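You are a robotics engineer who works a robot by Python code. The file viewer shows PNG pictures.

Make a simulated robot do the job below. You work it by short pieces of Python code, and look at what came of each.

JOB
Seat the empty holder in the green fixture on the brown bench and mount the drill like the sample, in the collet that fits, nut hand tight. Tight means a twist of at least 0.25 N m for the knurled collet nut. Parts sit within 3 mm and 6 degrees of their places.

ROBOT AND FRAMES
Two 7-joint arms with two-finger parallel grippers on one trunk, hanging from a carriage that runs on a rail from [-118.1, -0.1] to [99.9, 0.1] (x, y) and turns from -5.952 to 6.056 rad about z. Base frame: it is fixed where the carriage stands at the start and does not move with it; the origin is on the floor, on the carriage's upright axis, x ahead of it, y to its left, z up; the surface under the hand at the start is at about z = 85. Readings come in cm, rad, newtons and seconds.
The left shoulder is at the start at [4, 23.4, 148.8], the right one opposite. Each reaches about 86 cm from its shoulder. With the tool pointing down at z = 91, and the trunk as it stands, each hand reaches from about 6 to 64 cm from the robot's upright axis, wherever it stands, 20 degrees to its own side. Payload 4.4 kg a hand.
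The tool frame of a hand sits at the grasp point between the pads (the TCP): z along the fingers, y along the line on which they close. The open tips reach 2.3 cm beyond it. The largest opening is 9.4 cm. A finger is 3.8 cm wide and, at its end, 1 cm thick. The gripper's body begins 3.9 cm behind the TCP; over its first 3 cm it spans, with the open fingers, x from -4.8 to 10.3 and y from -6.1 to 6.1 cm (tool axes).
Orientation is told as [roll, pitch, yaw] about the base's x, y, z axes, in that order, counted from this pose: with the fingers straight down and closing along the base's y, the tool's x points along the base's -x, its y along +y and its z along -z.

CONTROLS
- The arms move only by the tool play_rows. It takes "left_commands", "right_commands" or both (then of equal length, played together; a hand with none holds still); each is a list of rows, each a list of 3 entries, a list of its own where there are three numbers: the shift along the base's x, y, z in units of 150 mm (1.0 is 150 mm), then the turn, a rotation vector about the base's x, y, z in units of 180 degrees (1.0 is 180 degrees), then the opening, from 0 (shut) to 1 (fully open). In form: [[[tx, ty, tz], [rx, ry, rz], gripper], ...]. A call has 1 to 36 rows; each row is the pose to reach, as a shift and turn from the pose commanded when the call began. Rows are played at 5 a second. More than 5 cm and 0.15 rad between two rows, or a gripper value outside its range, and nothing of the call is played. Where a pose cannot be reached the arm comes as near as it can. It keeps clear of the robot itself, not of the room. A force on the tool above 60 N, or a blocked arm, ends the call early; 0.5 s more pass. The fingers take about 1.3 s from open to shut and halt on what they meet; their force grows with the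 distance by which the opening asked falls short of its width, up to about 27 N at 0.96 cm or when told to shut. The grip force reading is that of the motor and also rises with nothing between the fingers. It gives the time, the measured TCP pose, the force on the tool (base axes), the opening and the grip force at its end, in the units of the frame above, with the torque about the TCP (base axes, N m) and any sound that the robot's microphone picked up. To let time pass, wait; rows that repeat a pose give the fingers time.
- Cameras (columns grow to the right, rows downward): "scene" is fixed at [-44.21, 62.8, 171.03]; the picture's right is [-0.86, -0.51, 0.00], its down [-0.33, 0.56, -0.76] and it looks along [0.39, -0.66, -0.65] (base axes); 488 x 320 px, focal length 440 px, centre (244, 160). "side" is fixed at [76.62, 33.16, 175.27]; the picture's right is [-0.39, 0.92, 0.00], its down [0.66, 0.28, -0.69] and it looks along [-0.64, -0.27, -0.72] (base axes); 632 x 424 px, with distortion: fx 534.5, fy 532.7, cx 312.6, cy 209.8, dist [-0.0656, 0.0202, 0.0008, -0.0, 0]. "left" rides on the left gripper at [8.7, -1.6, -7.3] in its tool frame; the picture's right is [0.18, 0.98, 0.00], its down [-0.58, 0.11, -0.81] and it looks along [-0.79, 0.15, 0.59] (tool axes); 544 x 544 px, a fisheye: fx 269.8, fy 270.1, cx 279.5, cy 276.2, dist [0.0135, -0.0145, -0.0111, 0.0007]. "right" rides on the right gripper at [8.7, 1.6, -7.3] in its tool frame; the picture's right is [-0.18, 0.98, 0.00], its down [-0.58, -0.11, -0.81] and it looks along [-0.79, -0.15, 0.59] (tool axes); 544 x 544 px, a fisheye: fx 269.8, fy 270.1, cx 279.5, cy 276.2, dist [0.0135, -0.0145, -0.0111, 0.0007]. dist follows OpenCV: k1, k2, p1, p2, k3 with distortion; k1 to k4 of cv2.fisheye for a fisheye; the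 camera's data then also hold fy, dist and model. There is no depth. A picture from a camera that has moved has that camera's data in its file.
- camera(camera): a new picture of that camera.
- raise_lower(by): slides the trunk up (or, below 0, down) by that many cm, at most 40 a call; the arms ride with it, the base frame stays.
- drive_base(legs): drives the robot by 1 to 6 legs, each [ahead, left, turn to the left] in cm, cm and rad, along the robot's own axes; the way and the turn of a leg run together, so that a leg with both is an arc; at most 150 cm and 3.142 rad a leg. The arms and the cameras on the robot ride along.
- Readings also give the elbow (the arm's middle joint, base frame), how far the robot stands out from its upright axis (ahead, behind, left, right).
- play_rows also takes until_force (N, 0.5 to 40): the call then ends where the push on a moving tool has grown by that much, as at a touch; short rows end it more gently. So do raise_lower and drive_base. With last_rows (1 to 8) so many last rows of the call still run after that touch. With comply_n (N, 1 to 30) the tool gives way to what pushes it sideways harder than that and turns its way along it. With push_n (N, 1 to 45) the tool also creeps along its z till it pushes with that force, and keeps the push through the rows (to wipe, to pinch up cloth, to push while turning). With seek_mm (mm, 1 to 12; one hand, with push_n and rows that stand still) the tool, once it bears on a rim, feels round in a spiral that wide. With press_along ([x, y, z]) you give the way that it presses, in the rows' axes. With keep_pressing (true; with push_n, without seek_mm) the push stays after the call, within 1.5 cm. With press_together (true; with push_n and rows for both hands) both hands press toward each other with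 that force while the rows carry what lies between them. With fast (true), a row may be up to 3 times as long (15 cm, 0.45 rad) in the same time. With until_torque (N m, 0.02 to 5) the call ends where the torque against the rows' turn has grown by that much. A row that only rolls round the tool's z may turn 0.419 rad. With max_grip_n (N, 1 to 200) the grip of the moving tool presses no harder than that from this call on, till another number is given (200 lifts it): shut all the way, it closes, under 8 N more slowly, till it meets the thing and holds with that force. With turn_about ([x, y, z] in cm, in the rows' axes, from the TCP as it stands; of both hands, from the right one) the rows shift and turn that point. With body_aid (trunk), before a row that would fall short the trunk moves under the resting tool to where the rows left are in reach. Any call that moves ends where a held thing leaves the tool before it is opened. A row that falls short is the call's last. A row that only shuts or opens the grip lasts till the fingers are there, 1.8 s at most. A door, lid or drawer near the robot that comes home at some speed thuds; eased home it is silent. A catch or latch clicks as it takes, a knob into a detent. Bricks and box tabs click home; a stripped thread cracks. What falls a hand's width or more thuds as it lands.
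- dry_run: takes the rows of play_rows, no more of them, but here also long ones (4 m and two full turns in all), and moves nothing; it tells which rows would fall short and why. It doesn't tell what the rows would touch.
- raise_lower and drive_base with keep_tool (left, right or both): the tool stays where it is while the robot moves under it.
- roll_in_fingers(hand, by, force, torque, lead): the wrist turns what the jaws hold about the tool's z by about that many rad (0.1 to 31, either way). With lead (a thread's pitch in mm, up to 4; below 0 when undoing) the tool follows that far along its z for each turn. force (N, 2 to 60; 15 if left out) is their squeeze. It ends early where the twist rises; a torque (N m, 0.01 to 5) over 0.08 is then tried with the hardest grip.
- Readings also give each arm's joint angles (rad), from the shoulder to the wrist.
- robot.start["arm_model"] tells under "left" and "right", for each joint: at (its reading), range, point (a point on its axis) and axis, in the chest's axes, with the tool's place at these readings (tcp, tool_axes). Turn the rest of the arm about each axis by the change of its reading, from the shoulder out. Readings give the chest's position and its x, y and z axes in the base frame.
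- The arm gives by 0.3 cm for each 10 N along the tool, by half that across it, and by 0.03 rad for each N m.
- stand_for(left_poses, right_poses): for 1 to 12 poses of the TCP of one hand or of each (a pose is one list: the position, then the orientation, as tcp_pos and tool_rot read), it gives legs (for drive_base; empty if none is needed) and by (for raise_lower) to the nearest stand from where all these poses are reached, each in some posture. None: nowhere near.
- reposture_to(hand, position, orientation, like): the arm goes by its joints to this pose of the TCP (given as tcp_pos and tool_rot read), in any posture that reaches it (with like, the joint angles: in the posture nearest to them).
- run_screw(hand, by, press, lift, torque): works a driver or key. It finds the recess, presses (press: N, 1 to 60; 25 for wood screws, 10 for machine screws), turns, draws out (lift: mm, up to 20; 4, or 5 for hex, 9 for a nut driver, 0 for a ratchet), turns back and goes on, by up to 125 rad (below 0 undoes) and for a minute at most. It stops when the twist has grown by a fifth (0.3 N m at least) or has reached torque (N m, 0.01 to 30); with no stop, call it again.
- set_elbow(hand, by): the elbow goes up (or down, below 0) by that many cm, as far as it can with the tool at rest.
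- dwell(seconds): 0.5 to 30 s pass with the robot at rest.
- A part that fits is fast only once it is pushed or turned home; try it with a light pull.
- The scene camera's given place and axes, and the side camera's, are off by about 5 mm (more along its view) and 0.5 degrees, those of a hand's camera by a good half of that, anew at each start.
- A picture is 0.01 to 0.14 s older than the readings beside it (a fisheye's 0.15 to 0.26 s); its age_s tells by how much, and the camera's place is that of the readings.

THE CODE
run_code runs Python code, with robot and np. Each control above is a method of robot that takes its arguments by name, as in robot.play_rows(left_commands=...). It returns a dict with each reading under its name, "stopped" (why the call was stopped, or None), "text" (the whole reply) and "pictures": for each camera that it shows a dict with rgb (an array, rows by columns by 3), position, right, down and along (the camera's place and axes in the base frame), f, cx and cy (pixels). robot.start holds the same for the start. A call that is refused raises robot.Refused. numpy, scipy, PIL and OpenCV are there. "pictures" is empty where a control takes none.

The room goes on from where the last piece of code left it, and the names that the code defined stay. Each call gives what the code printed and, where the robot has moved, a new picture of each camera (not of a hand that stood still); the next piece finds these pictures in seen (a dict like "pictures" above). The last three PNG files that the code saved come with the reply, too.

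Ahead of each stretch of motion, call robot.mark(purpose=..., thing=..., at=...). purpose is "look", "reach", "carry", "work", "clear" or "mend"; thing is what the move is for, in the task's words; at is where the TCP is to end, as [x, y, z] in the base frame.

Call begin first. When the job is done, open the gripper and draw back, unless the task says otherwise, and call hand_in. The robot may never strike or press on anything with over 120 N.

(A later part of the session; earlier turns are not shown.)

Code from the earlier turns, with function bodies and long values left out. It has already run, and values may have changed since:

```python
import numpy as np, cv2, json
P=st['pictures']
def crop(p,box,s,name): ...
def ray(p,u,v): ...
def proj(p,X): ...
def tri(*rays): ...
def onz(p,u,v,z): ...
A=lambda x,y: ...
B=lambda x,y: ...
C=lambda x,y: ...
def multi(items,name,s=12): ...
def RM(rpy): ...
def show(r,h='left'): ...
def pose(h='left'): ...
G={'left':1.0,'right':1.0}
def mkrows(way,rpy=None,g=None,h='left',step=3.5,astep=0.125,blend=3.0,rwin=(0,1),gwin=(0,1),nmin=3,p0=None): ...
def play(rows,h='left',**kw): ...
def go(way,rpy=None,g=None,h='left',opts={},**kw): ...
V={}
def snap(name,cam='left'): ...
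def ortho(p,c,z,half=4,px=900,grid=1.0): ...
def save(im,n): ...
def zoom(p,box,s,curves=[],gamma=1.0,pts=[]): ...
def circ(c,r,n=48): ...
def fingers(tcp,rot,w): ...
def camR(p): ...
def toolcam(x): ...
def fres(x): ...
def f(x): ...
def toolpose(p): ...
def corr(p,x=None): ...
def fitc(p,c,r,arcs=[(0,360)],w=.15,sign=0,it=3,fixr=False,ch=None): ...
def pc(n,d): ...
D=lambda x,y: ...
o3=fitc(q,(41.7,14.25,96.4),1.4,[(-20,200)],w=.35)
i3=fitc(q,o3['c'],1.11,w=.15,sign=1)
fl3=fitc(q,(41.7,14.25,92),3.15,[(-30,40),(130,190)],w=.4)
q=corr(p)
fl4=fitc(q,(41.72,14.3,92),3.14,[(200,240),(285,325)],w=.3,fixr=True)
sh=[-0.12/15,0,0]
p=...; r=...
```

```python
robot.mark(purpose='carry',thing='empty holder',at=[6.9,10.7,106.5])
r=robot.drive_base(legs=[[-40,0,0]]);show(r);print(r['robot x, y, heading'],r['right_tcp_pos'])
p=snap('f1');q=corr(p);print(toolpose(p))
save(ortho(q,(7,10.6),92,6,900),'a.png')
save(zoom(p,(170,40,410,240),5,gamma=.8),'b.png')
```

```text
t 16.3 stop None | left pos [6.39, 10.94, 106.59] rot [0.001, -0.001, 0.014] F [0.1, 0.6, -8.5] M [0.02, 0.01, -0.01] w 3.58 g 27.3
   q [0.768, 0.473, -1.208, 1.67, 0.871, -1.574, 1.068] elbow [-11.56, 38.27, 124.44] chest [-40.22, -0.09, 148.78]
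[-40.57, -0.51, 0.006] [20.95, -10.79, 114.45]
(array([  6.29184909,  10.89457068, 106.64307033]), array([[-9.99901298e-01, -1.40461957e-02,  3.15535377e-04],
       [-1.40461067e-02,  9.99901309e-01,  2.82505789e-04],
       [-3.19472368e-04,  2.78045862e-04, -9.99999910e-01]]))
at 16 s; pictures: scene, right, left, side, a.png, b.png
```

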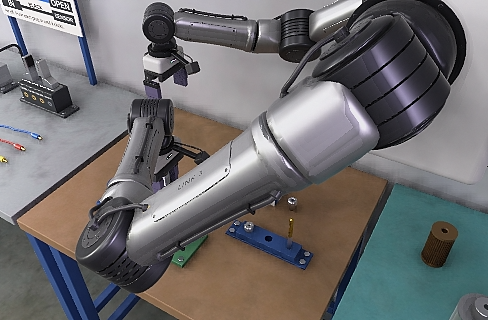

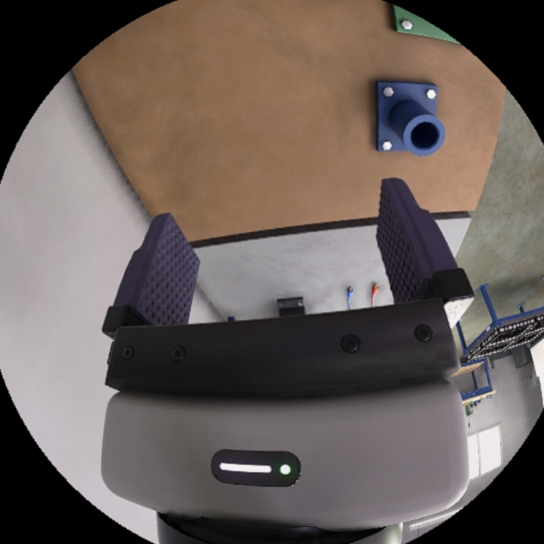

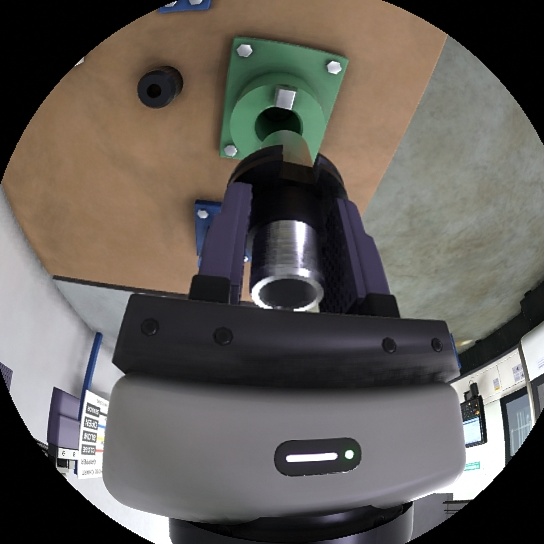

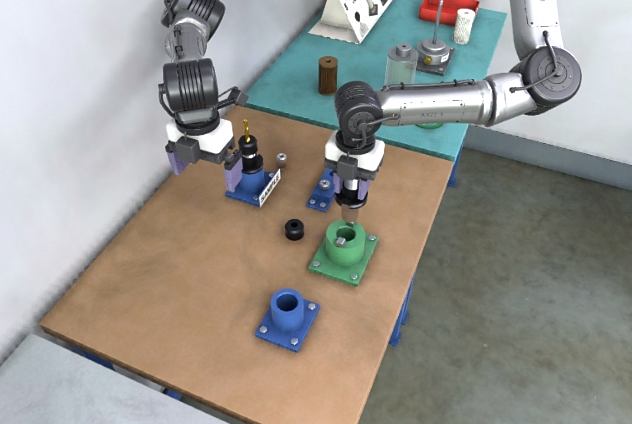

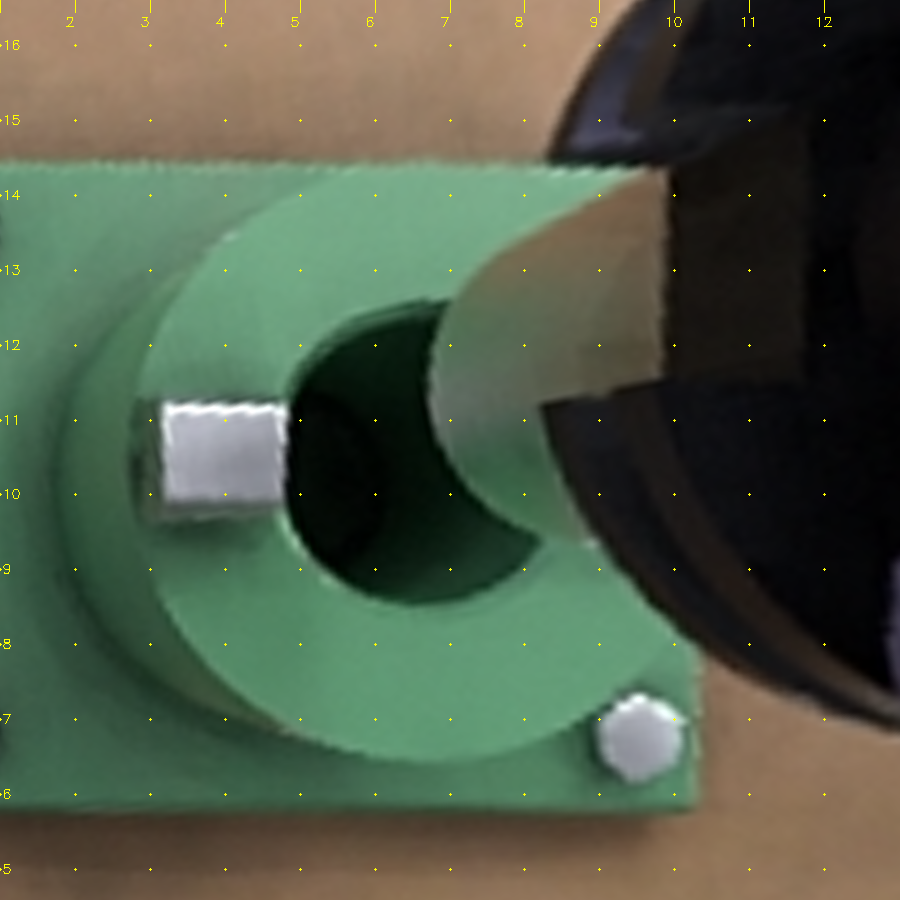

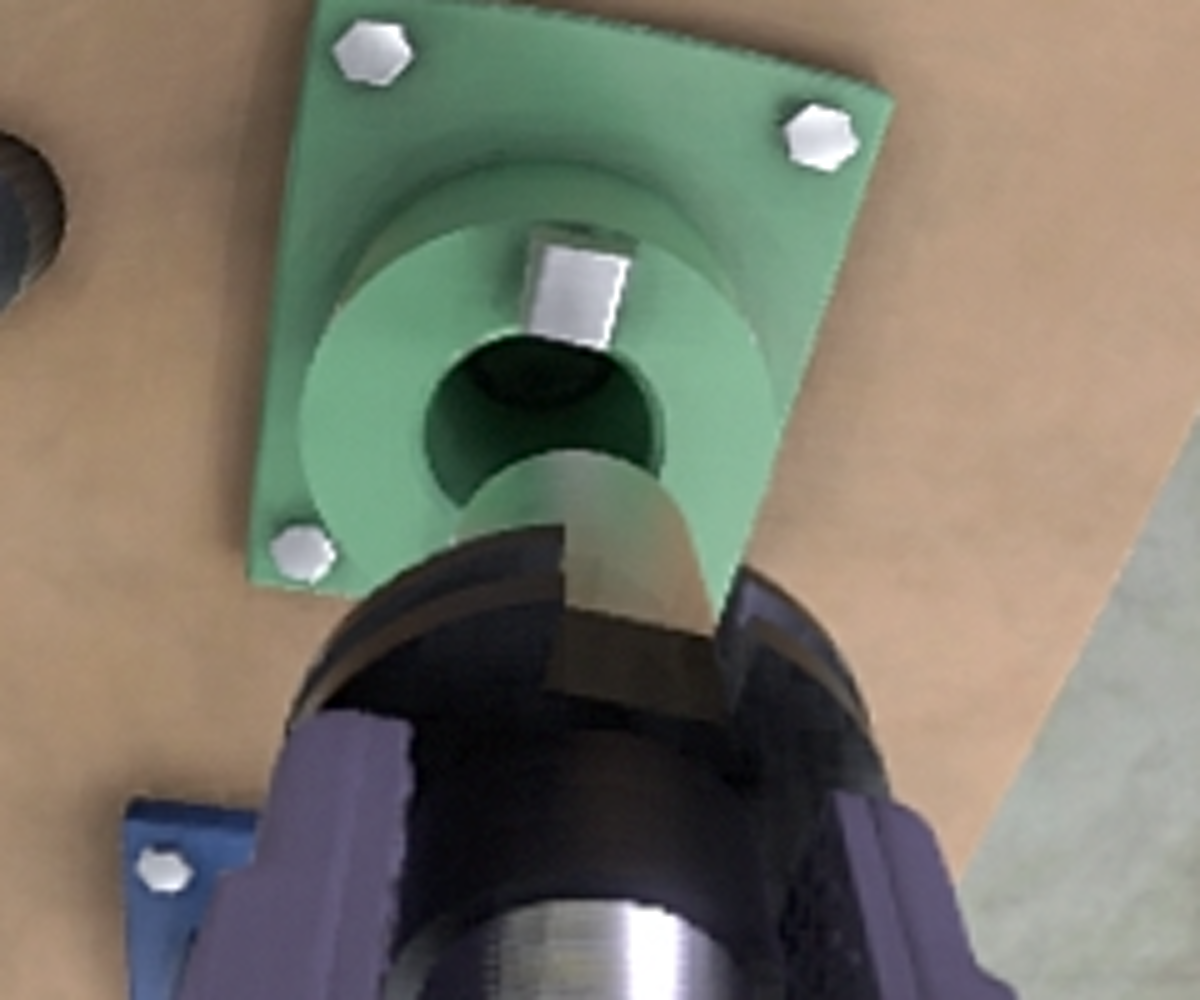

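```python
q=corr(V['f1']);t,R=toolpose(V['f1'])
fo=fitc(q,(6.8,10.45,92),4.0,[(100,165),(200,300)],w=.2);pc('fix outer',fo)
fi=fitc(q,(6.7,10.55,92),2.05,[(90,150),(210,310)],w=.15,sign=1);pc('fix bore',fi)
for dz in(-9.9,):
    ft=fitc(q,(t[0],t[1],t[2]+dz),1.5,[(120,240)],w=.3);pc('foot',ft)
rm=fitc(q,(t[0],t[1],t[2]+1.7),1.11,[(60,300)],w=.2,sign=1);pc('bore',rm)
save(np.hstack([ortho(q,t,t[2]-2.85,4,700),ortho(q,t,t[2]-4.45,4,700)]),'a.png')
im=ortho(q,t,t[2]-9.9,4,700);save(np.hstack([im,ortho(q,t,t[2]+1.7,4,700)]),'b.png')
nt=fitc(q,(5.4,-1.8,88),1.9,[(-130,30)],w=.5);pc('nut',nt)
im=ortho(q,(5.3,-1.6),88.1,4,700);save((255*(im/255.)**.5).astype(np.uint8),'c.png')
print(t)
```

```text
fix outer [ 6.708 10.449 92.   ] 4.007 (36, 42) 0.011
fix bore [ 6.634 10.555 92.   ] 2.022 (40, 40) 0.014
foot [ 6.408 10.92  96.743] 1.631 (29, 30) 0.01
bore [  6.453  10.929 108.343] 1.13 (60, 60) 0.012
nut [ 5.201 -1.71  88.   ] 2.122 (34, 40) 0.017
[  6.29184909  10.89457068 106.64307033]
at 16 s; pictures: a.png, b.png, c.png
```

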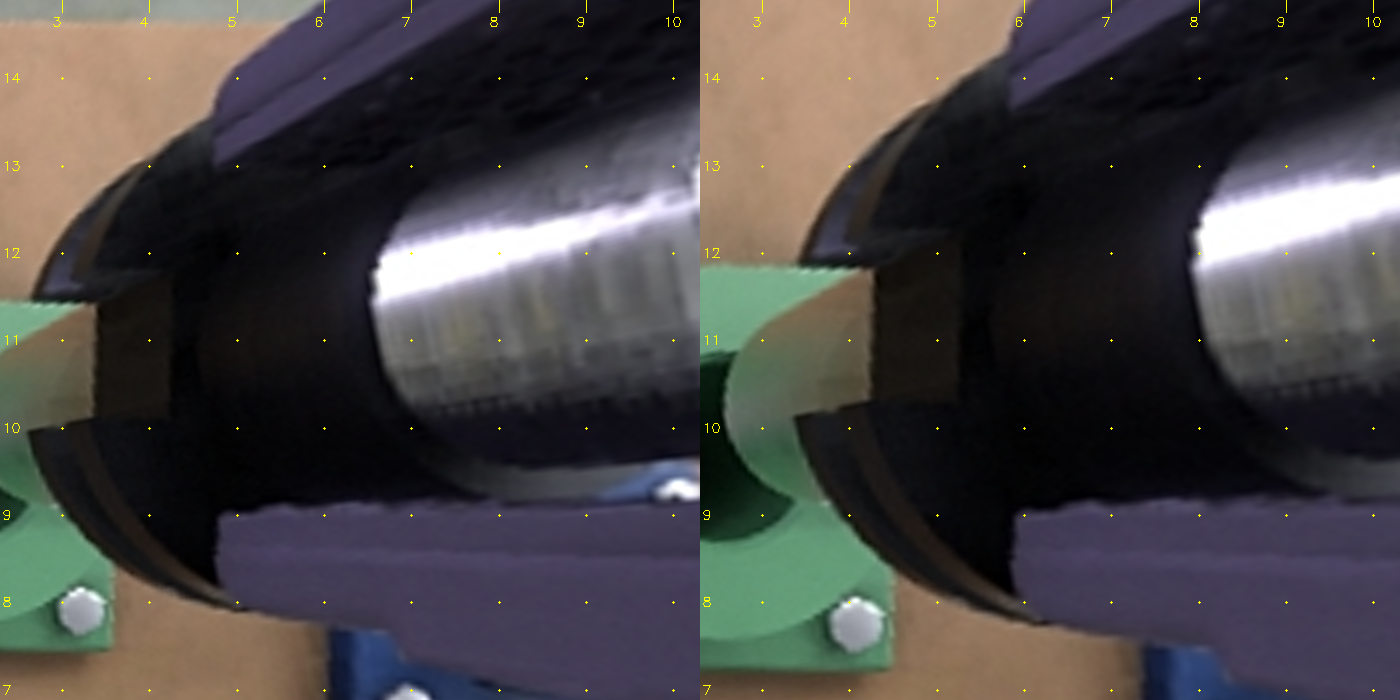

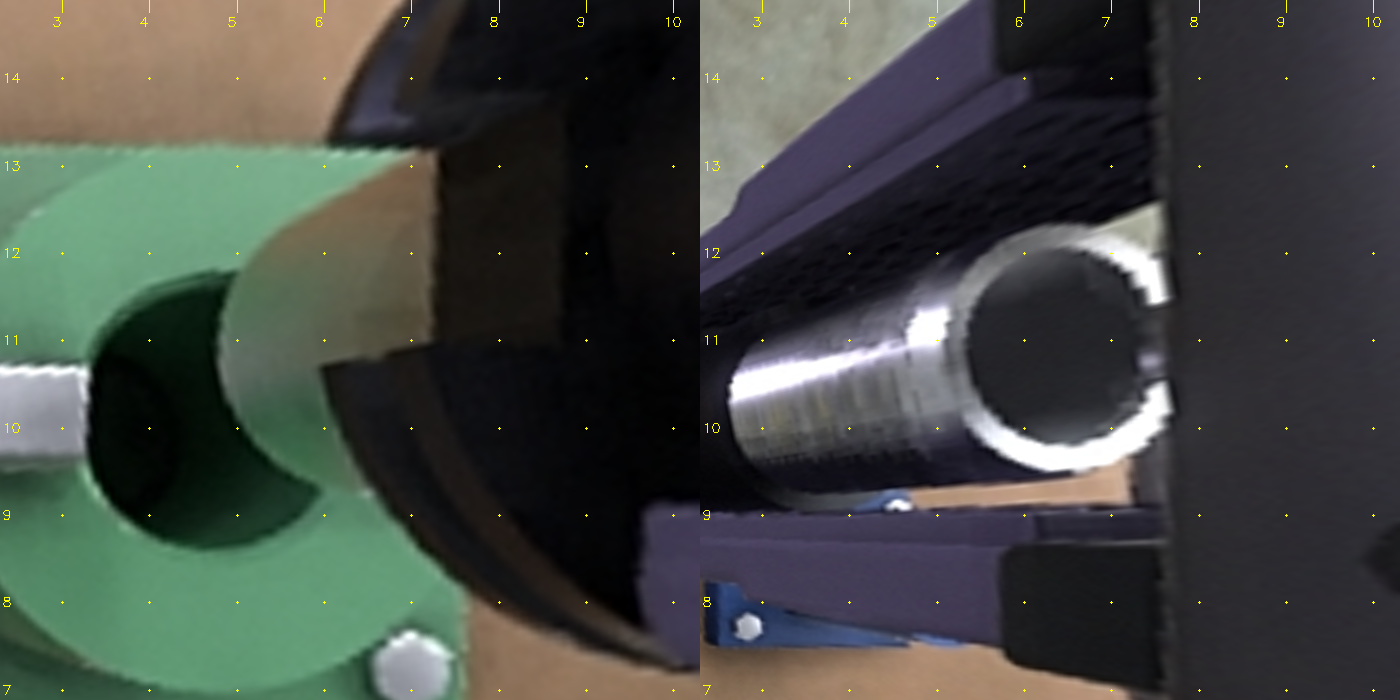

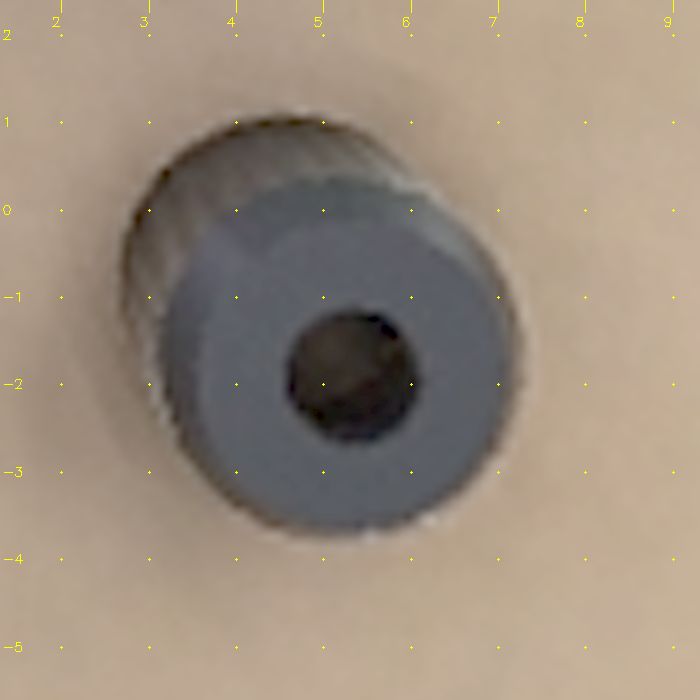

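```python
robot.mark(purpose='carry',thing='empty holder',at=[6.58,10.42,96.7])
t,R=toolpose(V['f1']);yaw=pose()[1][2]+np.radians(1.1)
r=go([[6.58,10.42,103.0],[6.58,10.42,98.5]],[0,0,yaw],0.0,step=1.2,p0=t,rwin=(0,.5),opts=dict(until_force=8))
p=snap('f2');q=corr(p);t,R=toolpose(p);print(t)
save(np.hstack([ortho(q,(5.5,10.45),t[2]-4.45,4,700),ortho(q,(5.5,10.45),93.1,4,700)]),'a.png')
fo2=fitc(q,(6.71,10.45,92),4.0,[(110,165),(200,260)],w=.2);pc('fix outer',fo2)
```

```text
t 21.0 stop None | left pos [6.77, 10.44, 98.31] rot [0.0, 0.0, 0.033] F [0.7, 0.3, -7.6] M [0.0, 0.01, -0.02] w 3.58 g 27.1
   q [0.695, 0.396, -1.239, 1.445, 0.789, -1.408, 0.998] elbow [-12.82, 35.58, 121.7] chest [-40.25, -0.09, 148.78]
    ["left joints allow a turn about the tool's z of: [4.363, -2.793]"]
[ 6.72254649 10.31965176 98.3388792 ]
fix outer [ 6.834 10.378 92.   ] 3.992 (23, 29) 0.012
at 21 s; pictures: scene, left, side, a.png
```

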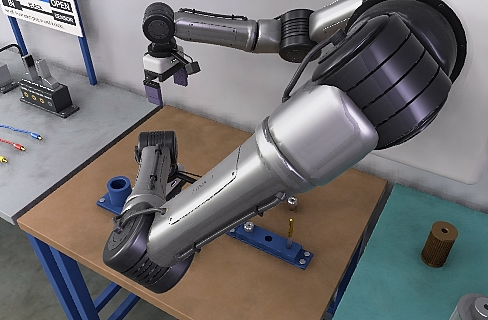

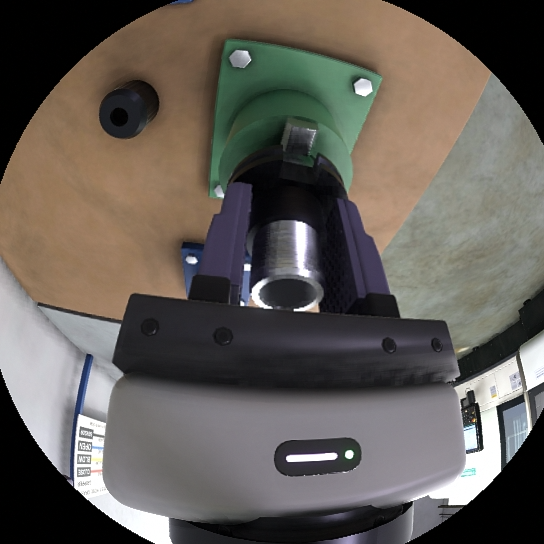

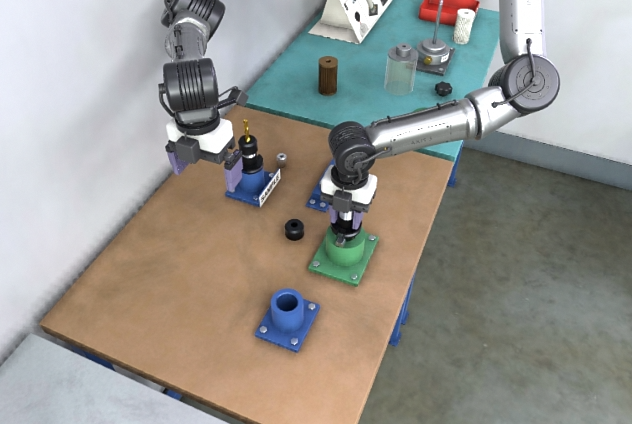

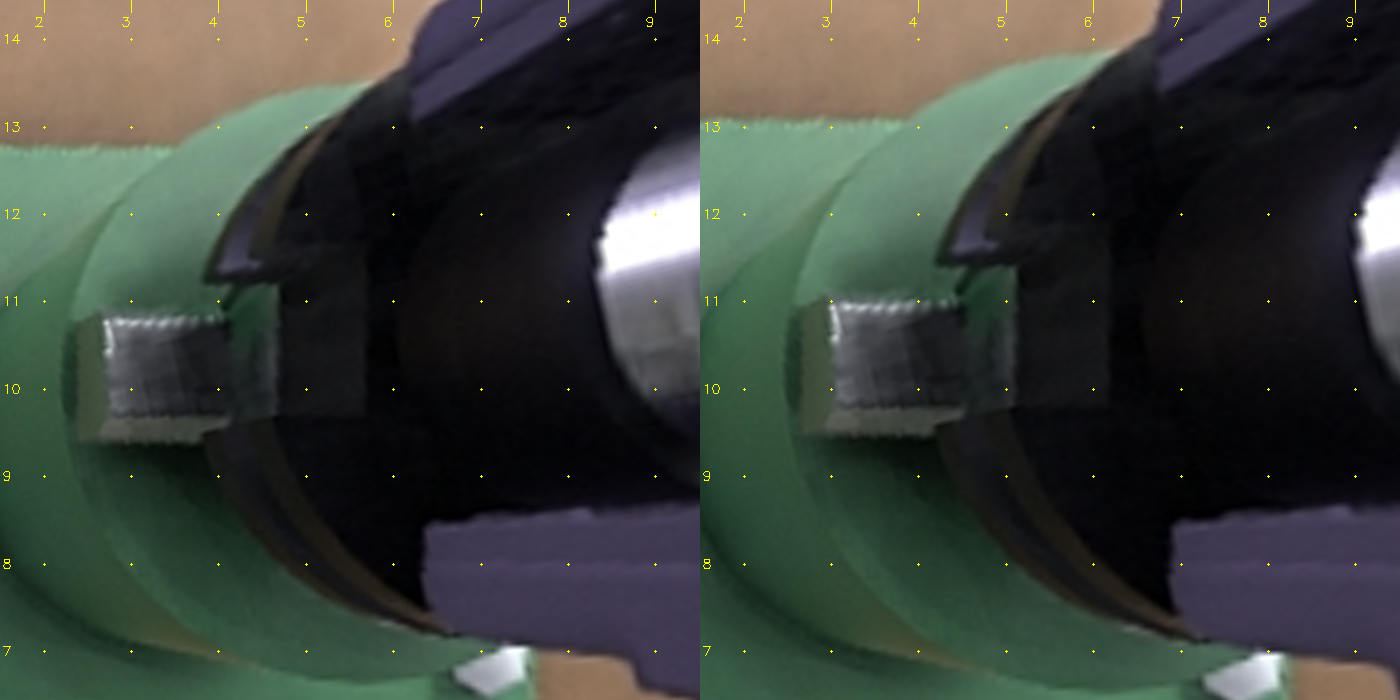

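```python
rows=[[[0,0,-d/15],[0,0,0],0.0] for d in np.arange(.25,2.6,.25)]
r=play(rows,until_force=14)
p=snap('f3');q=corr(p);t,R=toolpose(p);print(t)
save(zoom(p,(190,70,390,330),4,gamma=.7),'a.png')
sd=robot.camera(camera='side')['pictures']['side'];save(zoom(sd,(300,190,390,290),9,gamma=.7),'b.png')
```

```text
t 23.2 stop None | left pos [6.72, 10.53, 96.3] rot [-0.001, 0.0, 0.033] F [-1.8, -0.4, 4.7] M [0.17, 0.19, 0.06] w 3.58 g 26.8
   q [0.675, 0.379, -1.244, 1.386, 0.777, -1.363, 0.974] elbow [-13.64, 35.0, 121.24] chest [-40.22, -0.09, 148.81]
    ["left joints allow a turn about the tool's z of: [4.363, -2.793]"]
[ 6.71589573 10.4753286  96.38211758]
at 23 s; pictures: scene, left, side, a.png, b.png
```

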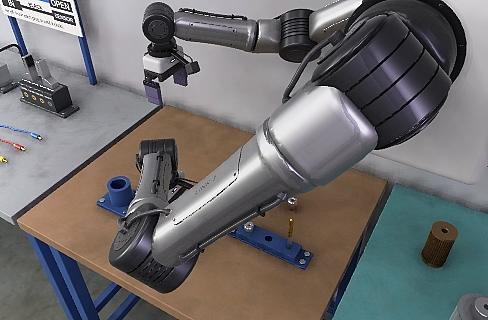

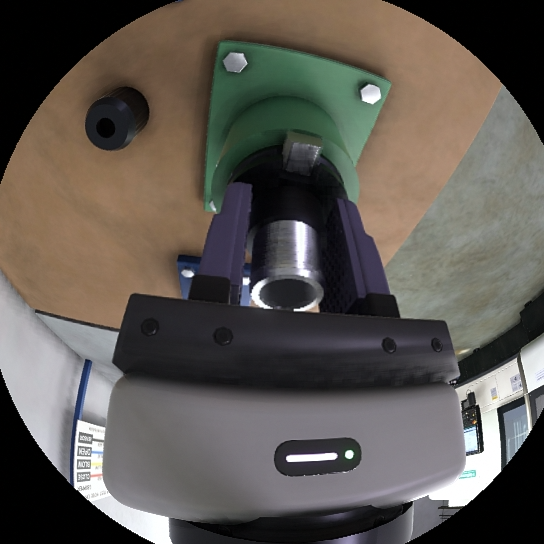

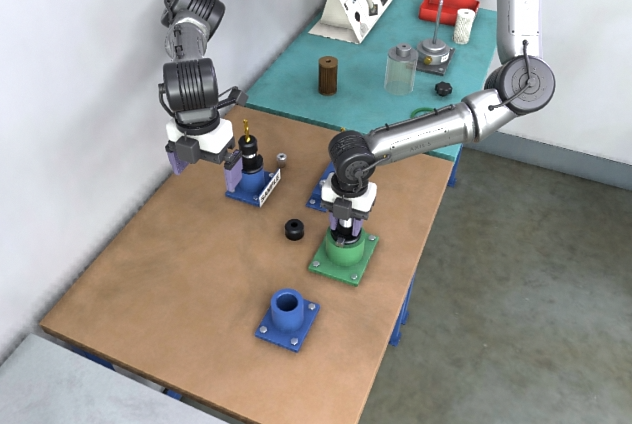

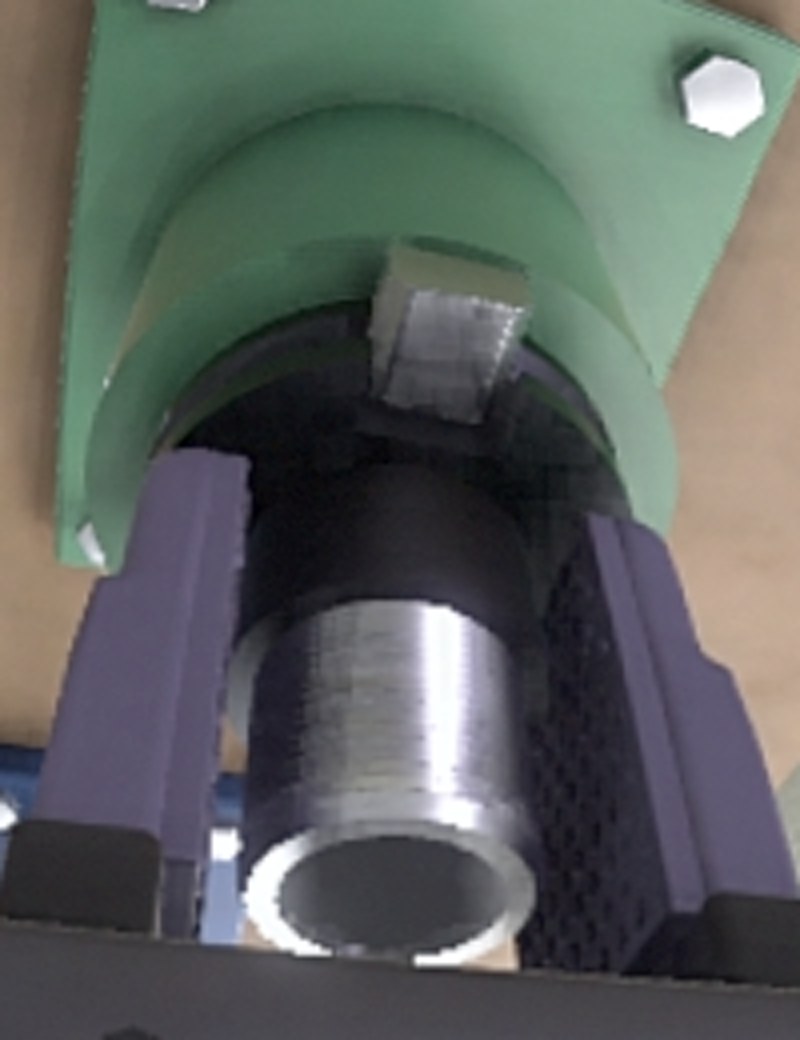

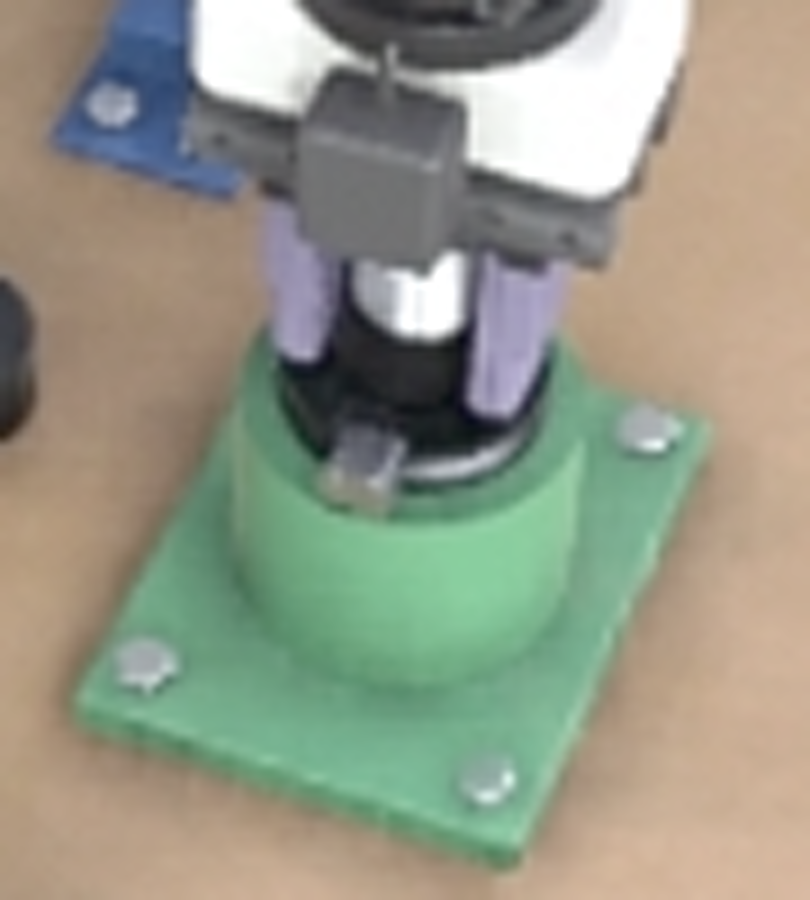

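```python
robot.mark(purpose='clear',thing='empty holder',at=[6.7,10.45,102.5])
rows=[[[0,0,0],[0,0,0],0.52]]
G['left']=0.52
rows+=mkrows([[6.72,10.45,102.5]],[0,0,0],0.52,step=2.0,p0=toolpose(V['f3'])[0])
r=play(rows)
p=snap('f4');q=corr(p);t,R=toolpose(p);print(t)
b4=fitc(q,(6.8,10.4,98.1),1.11,w=.3,sign=1);pc('bore',b4)
fo4=fitc(q,(6.78,10.4,92),4.0,[(80,165),(200,280)],w=.2);pc('fix outer',fo4)
fl4=fitc(q,(6.78,10.4,93.55),3.14,[(60,150),(210,300)],w=.2);pc('flange',fl4)
save(np.hstack([ortho(q,(6.8,10.4),98.1,4,700),ortho(q,(6.8,10.4),93.55,4.5,700)]),'a.png')
```

```text
t 26.7 stop None | left pos [6.61, 10.52, 102.12] rot [0.005, 0.0, 0.001] F [-0.1, -0.2, 0.2] M [-0.01, 0.03, -0.01] w 4.87 g 0.1
   q [0.716, 0.429, -1.215, 1.555, 0.81, -1.497, 1.005] elbow [-12.46, 36.51, 122.87] chest [-40.22, -0.09, 148.79]
    ["left joints allow a turn about the tool's z of: [4.363, -2.793]"]
[  6.59201818  10.47918338 102.10188198]
bore [ 6.897 10.391 98.1  ] 1.121 (79, 90) 0.016
fix outer [ 6.871 10.361 92.   ] 3.998 (37, 42) 0.015
flange [ 6.702 10.354 93.55 ] 3.187 (30, 46) 0.018
at 27 s; pictures: scene, left, side, a.png
```

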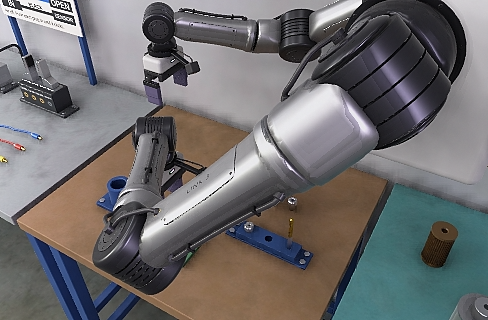

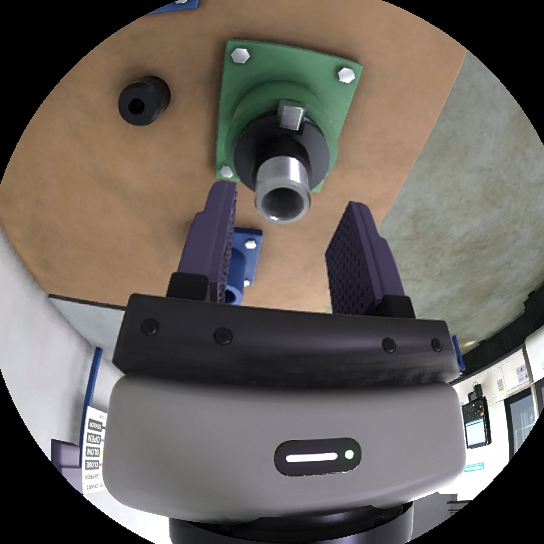

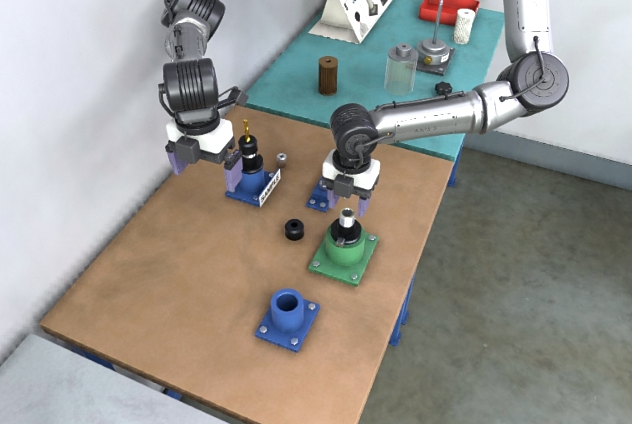

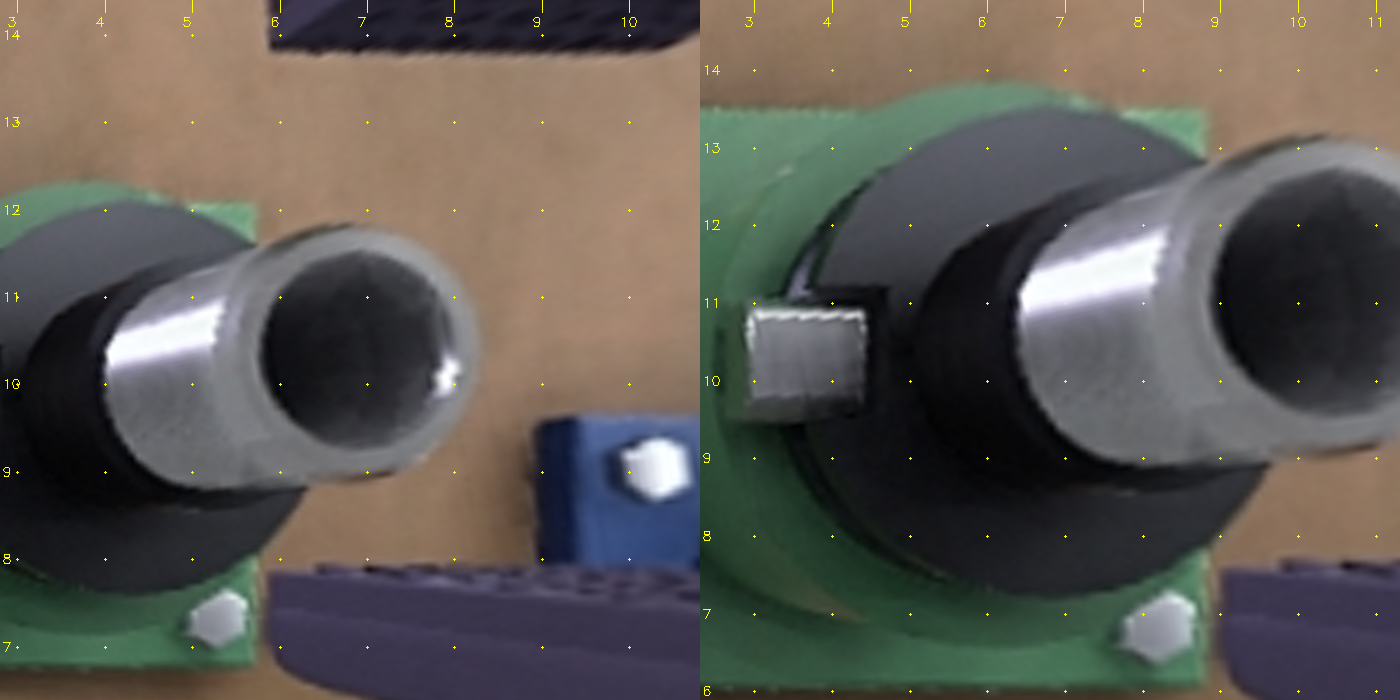

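```python
rows=mkrows([[-12.5,-5,102.1],[-14,-14,96.5]],[0,0,0],0.45,step=3.5,blend=5,p0=toolpose(V['f4'])[0])
print(len(rows),robot.dry_run(left_commands=rows)['text'])
robot.mark(purpose='reach',thing='collet',at=[-14,-14,89.5])
r=play(rows)
p=snap('c1');q=corr(p);t,R=toolpose(p);print(t)
save(np.hstack([ortho(q,(-14,-14),88.6,2.5,700),ortho(q,(-8.8,-.4),88.9,2.5,700)]),'a.png')
print(proj(q,[[-19.7,-.3,97.6],[-19.7,-.3,87.5],[-4.2,-17.3,105.5]]))
save(zoom(p,(0,0,544,330),3,gamma=.8),'b.png')
```

```text
14 every row is in reach
t 29.9 stop None | left pos [-13.8, -14.02, 96.44] rot [-0.004, 0.0, 0.003] F [-0.4, 0.8, -0.3] M [0.0, 0.02, -0.01] w 4.31 g 0.1
   q [0.478, -0.065, -1.477, 1.44, 0.471, -1.552, 1.452] elbow [-18.91, 17.84, 115.87] chest [-40.22, -0.09, 148.8]
    ["left joints allow a turn about the tool's z of: [5.061, -1.571]"]
[-13.81187107 -14.15968824  96.44416522]
[[563.56458257 245.00433821]
 [483.95821431 143.09959766]
 [204.26568691 468.99549253]]
at 30 s; pictures: scene, left, side, a.png, b.png
```

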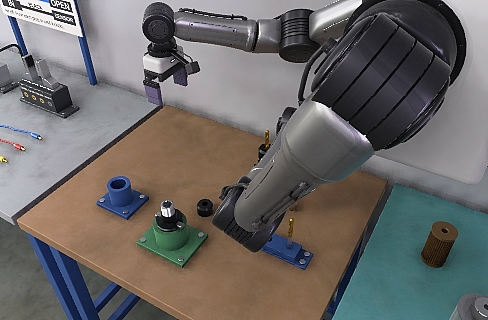

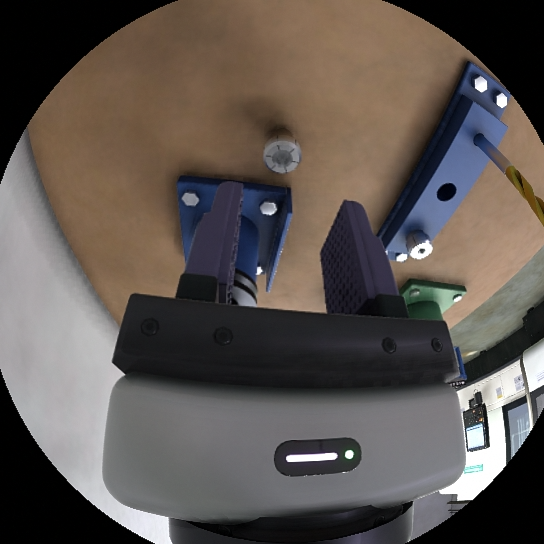

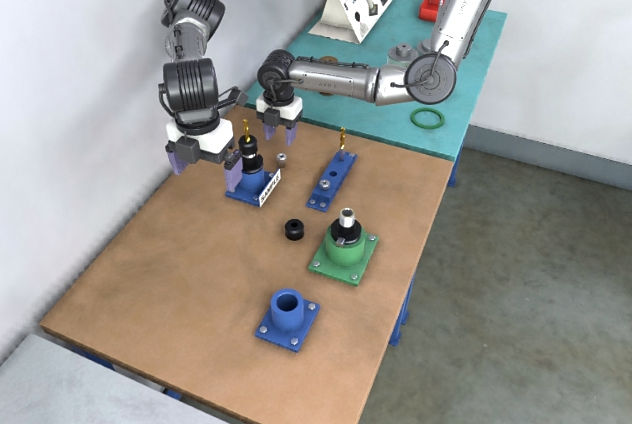

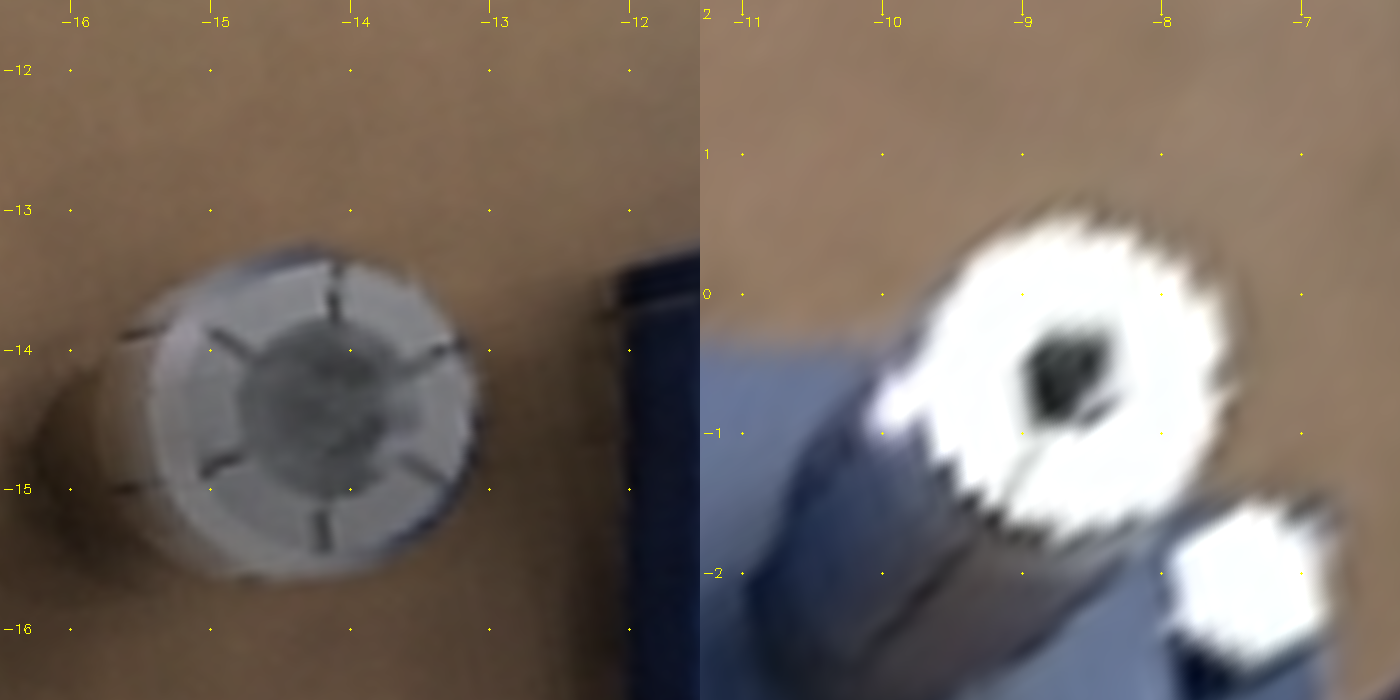

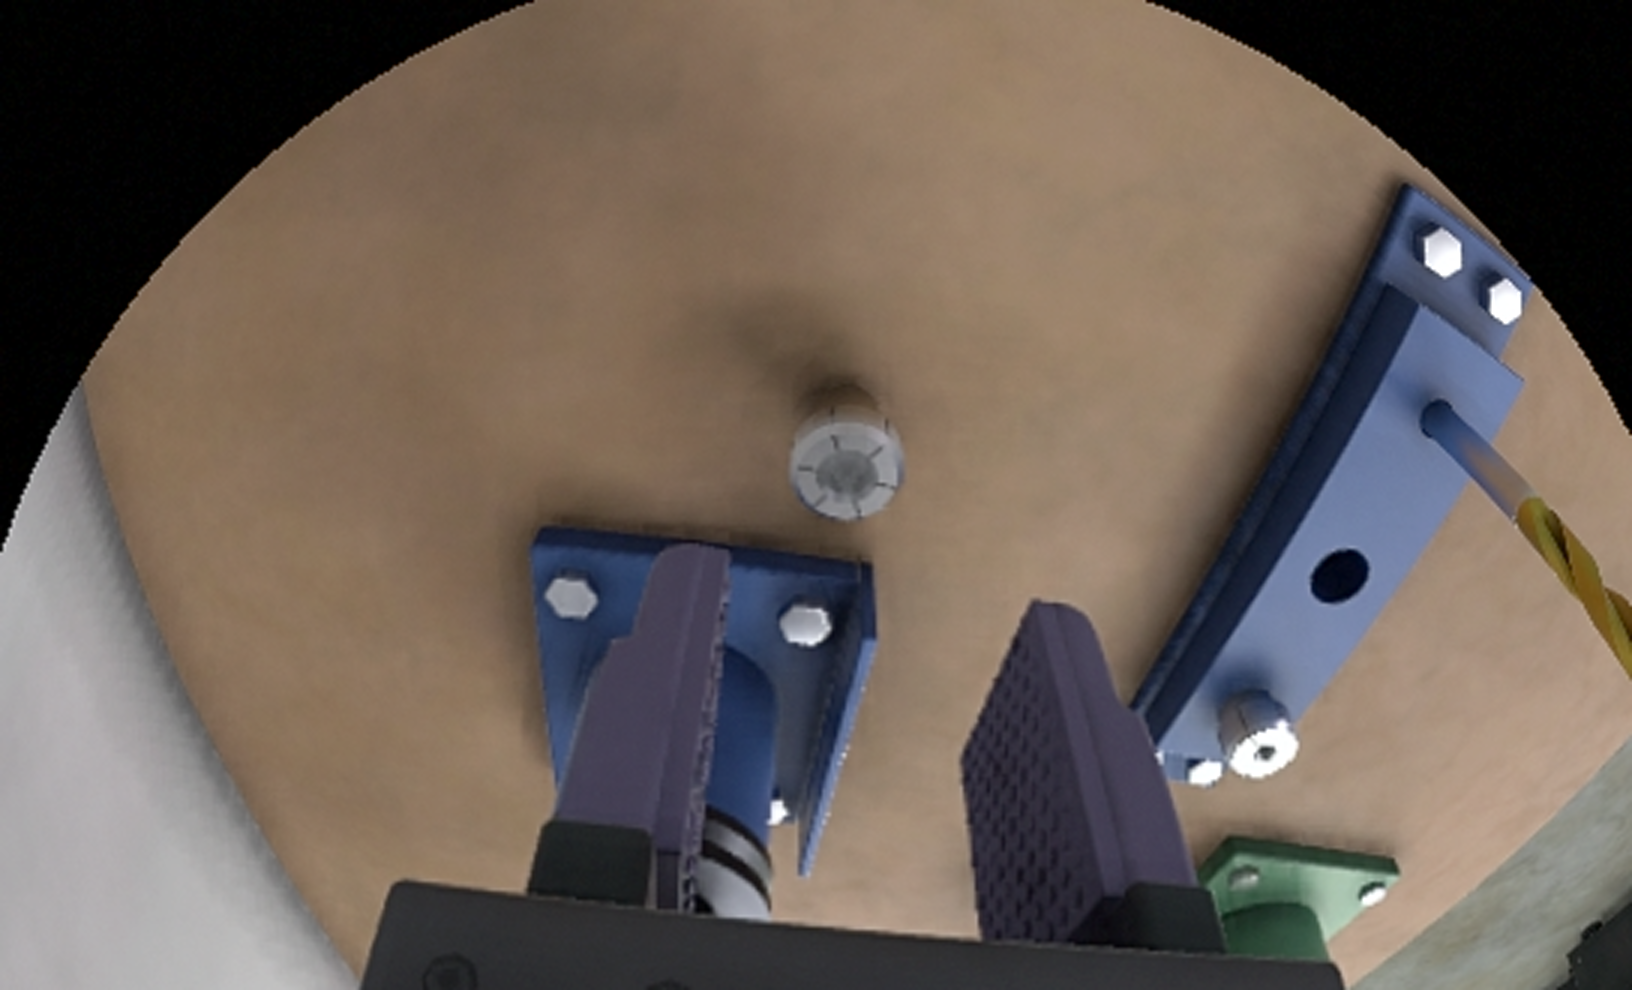

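```python
def pin(p,c,half=2.0,px=700,up=(0,0,1),grid=True):
    c=np.array(c,float);d=c-p['position'];d/=np.linalg.norm(d);rt=np.cross(d,up);rt/=np.linalg.norm(rt);dn=np.cross(d,rt)
    s=np.linspace(-half,half,px);a,b=np.meshgrid(s,s);X=c+a[...,None]*rt+b[...,None]*dn
    uv=proj(p,X.reshape(-1,3)).astype(np.float32)
    im=cv2.remap(np.asarray(p['rgb']).astype(np.uint8),uv[:,0].reshape(px,px),uv[:,1].reshape(px,px),cv2.INTER_CUBIC)
    if grid:
        for k in np.arange(-np.floor(half*5),np.floor(half*5)+1):
            u=int(round((k/5+half)/(2*half)*(px-1)));cv2.line(im,(u,px//2-(8 if k%5==0 else 3)),(u,px//2+(8 if k%5==0 else 3)),(255,0,0),1)
    return im
def stretch(im,lo,hi): return np.clip((im.astype(float)-lo)*255/(hi-lo),0,255).astype(np.uint8)
ims=[robot.camera(camera='left')['pictures']['left']['rgb'].astype(float) for _ in range(4)]
q=corr(V['c1']);q['rgb']=np.mean(ims,0)
save(np.hstack([stretch(pin(q,(-14.15,-14.42,88.6),1.5),50,160),pin(q,(-8.65,-.6,88.9),1.5)]),'a.png')
save(np.hstack([pin(q,(-19.8,-.55,89.5),2.0),pin(q,(-19.8,-.55,92.5),2.0)]),'b.png')
sd=robot.camera(camera='side')['pictures']['side']
save(np.hstack([pin(sd,onz(sd,*B(327,224),88.7),1.5,450),pin(sd,onz(sd,*B(498,333),89),1.5,450),pin(sd,onz(sd,*B(567,222),89.5),1.5,450)]),'c.png')
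```

```text
at 30 s; pictures: a.png, b.png, c.png
```

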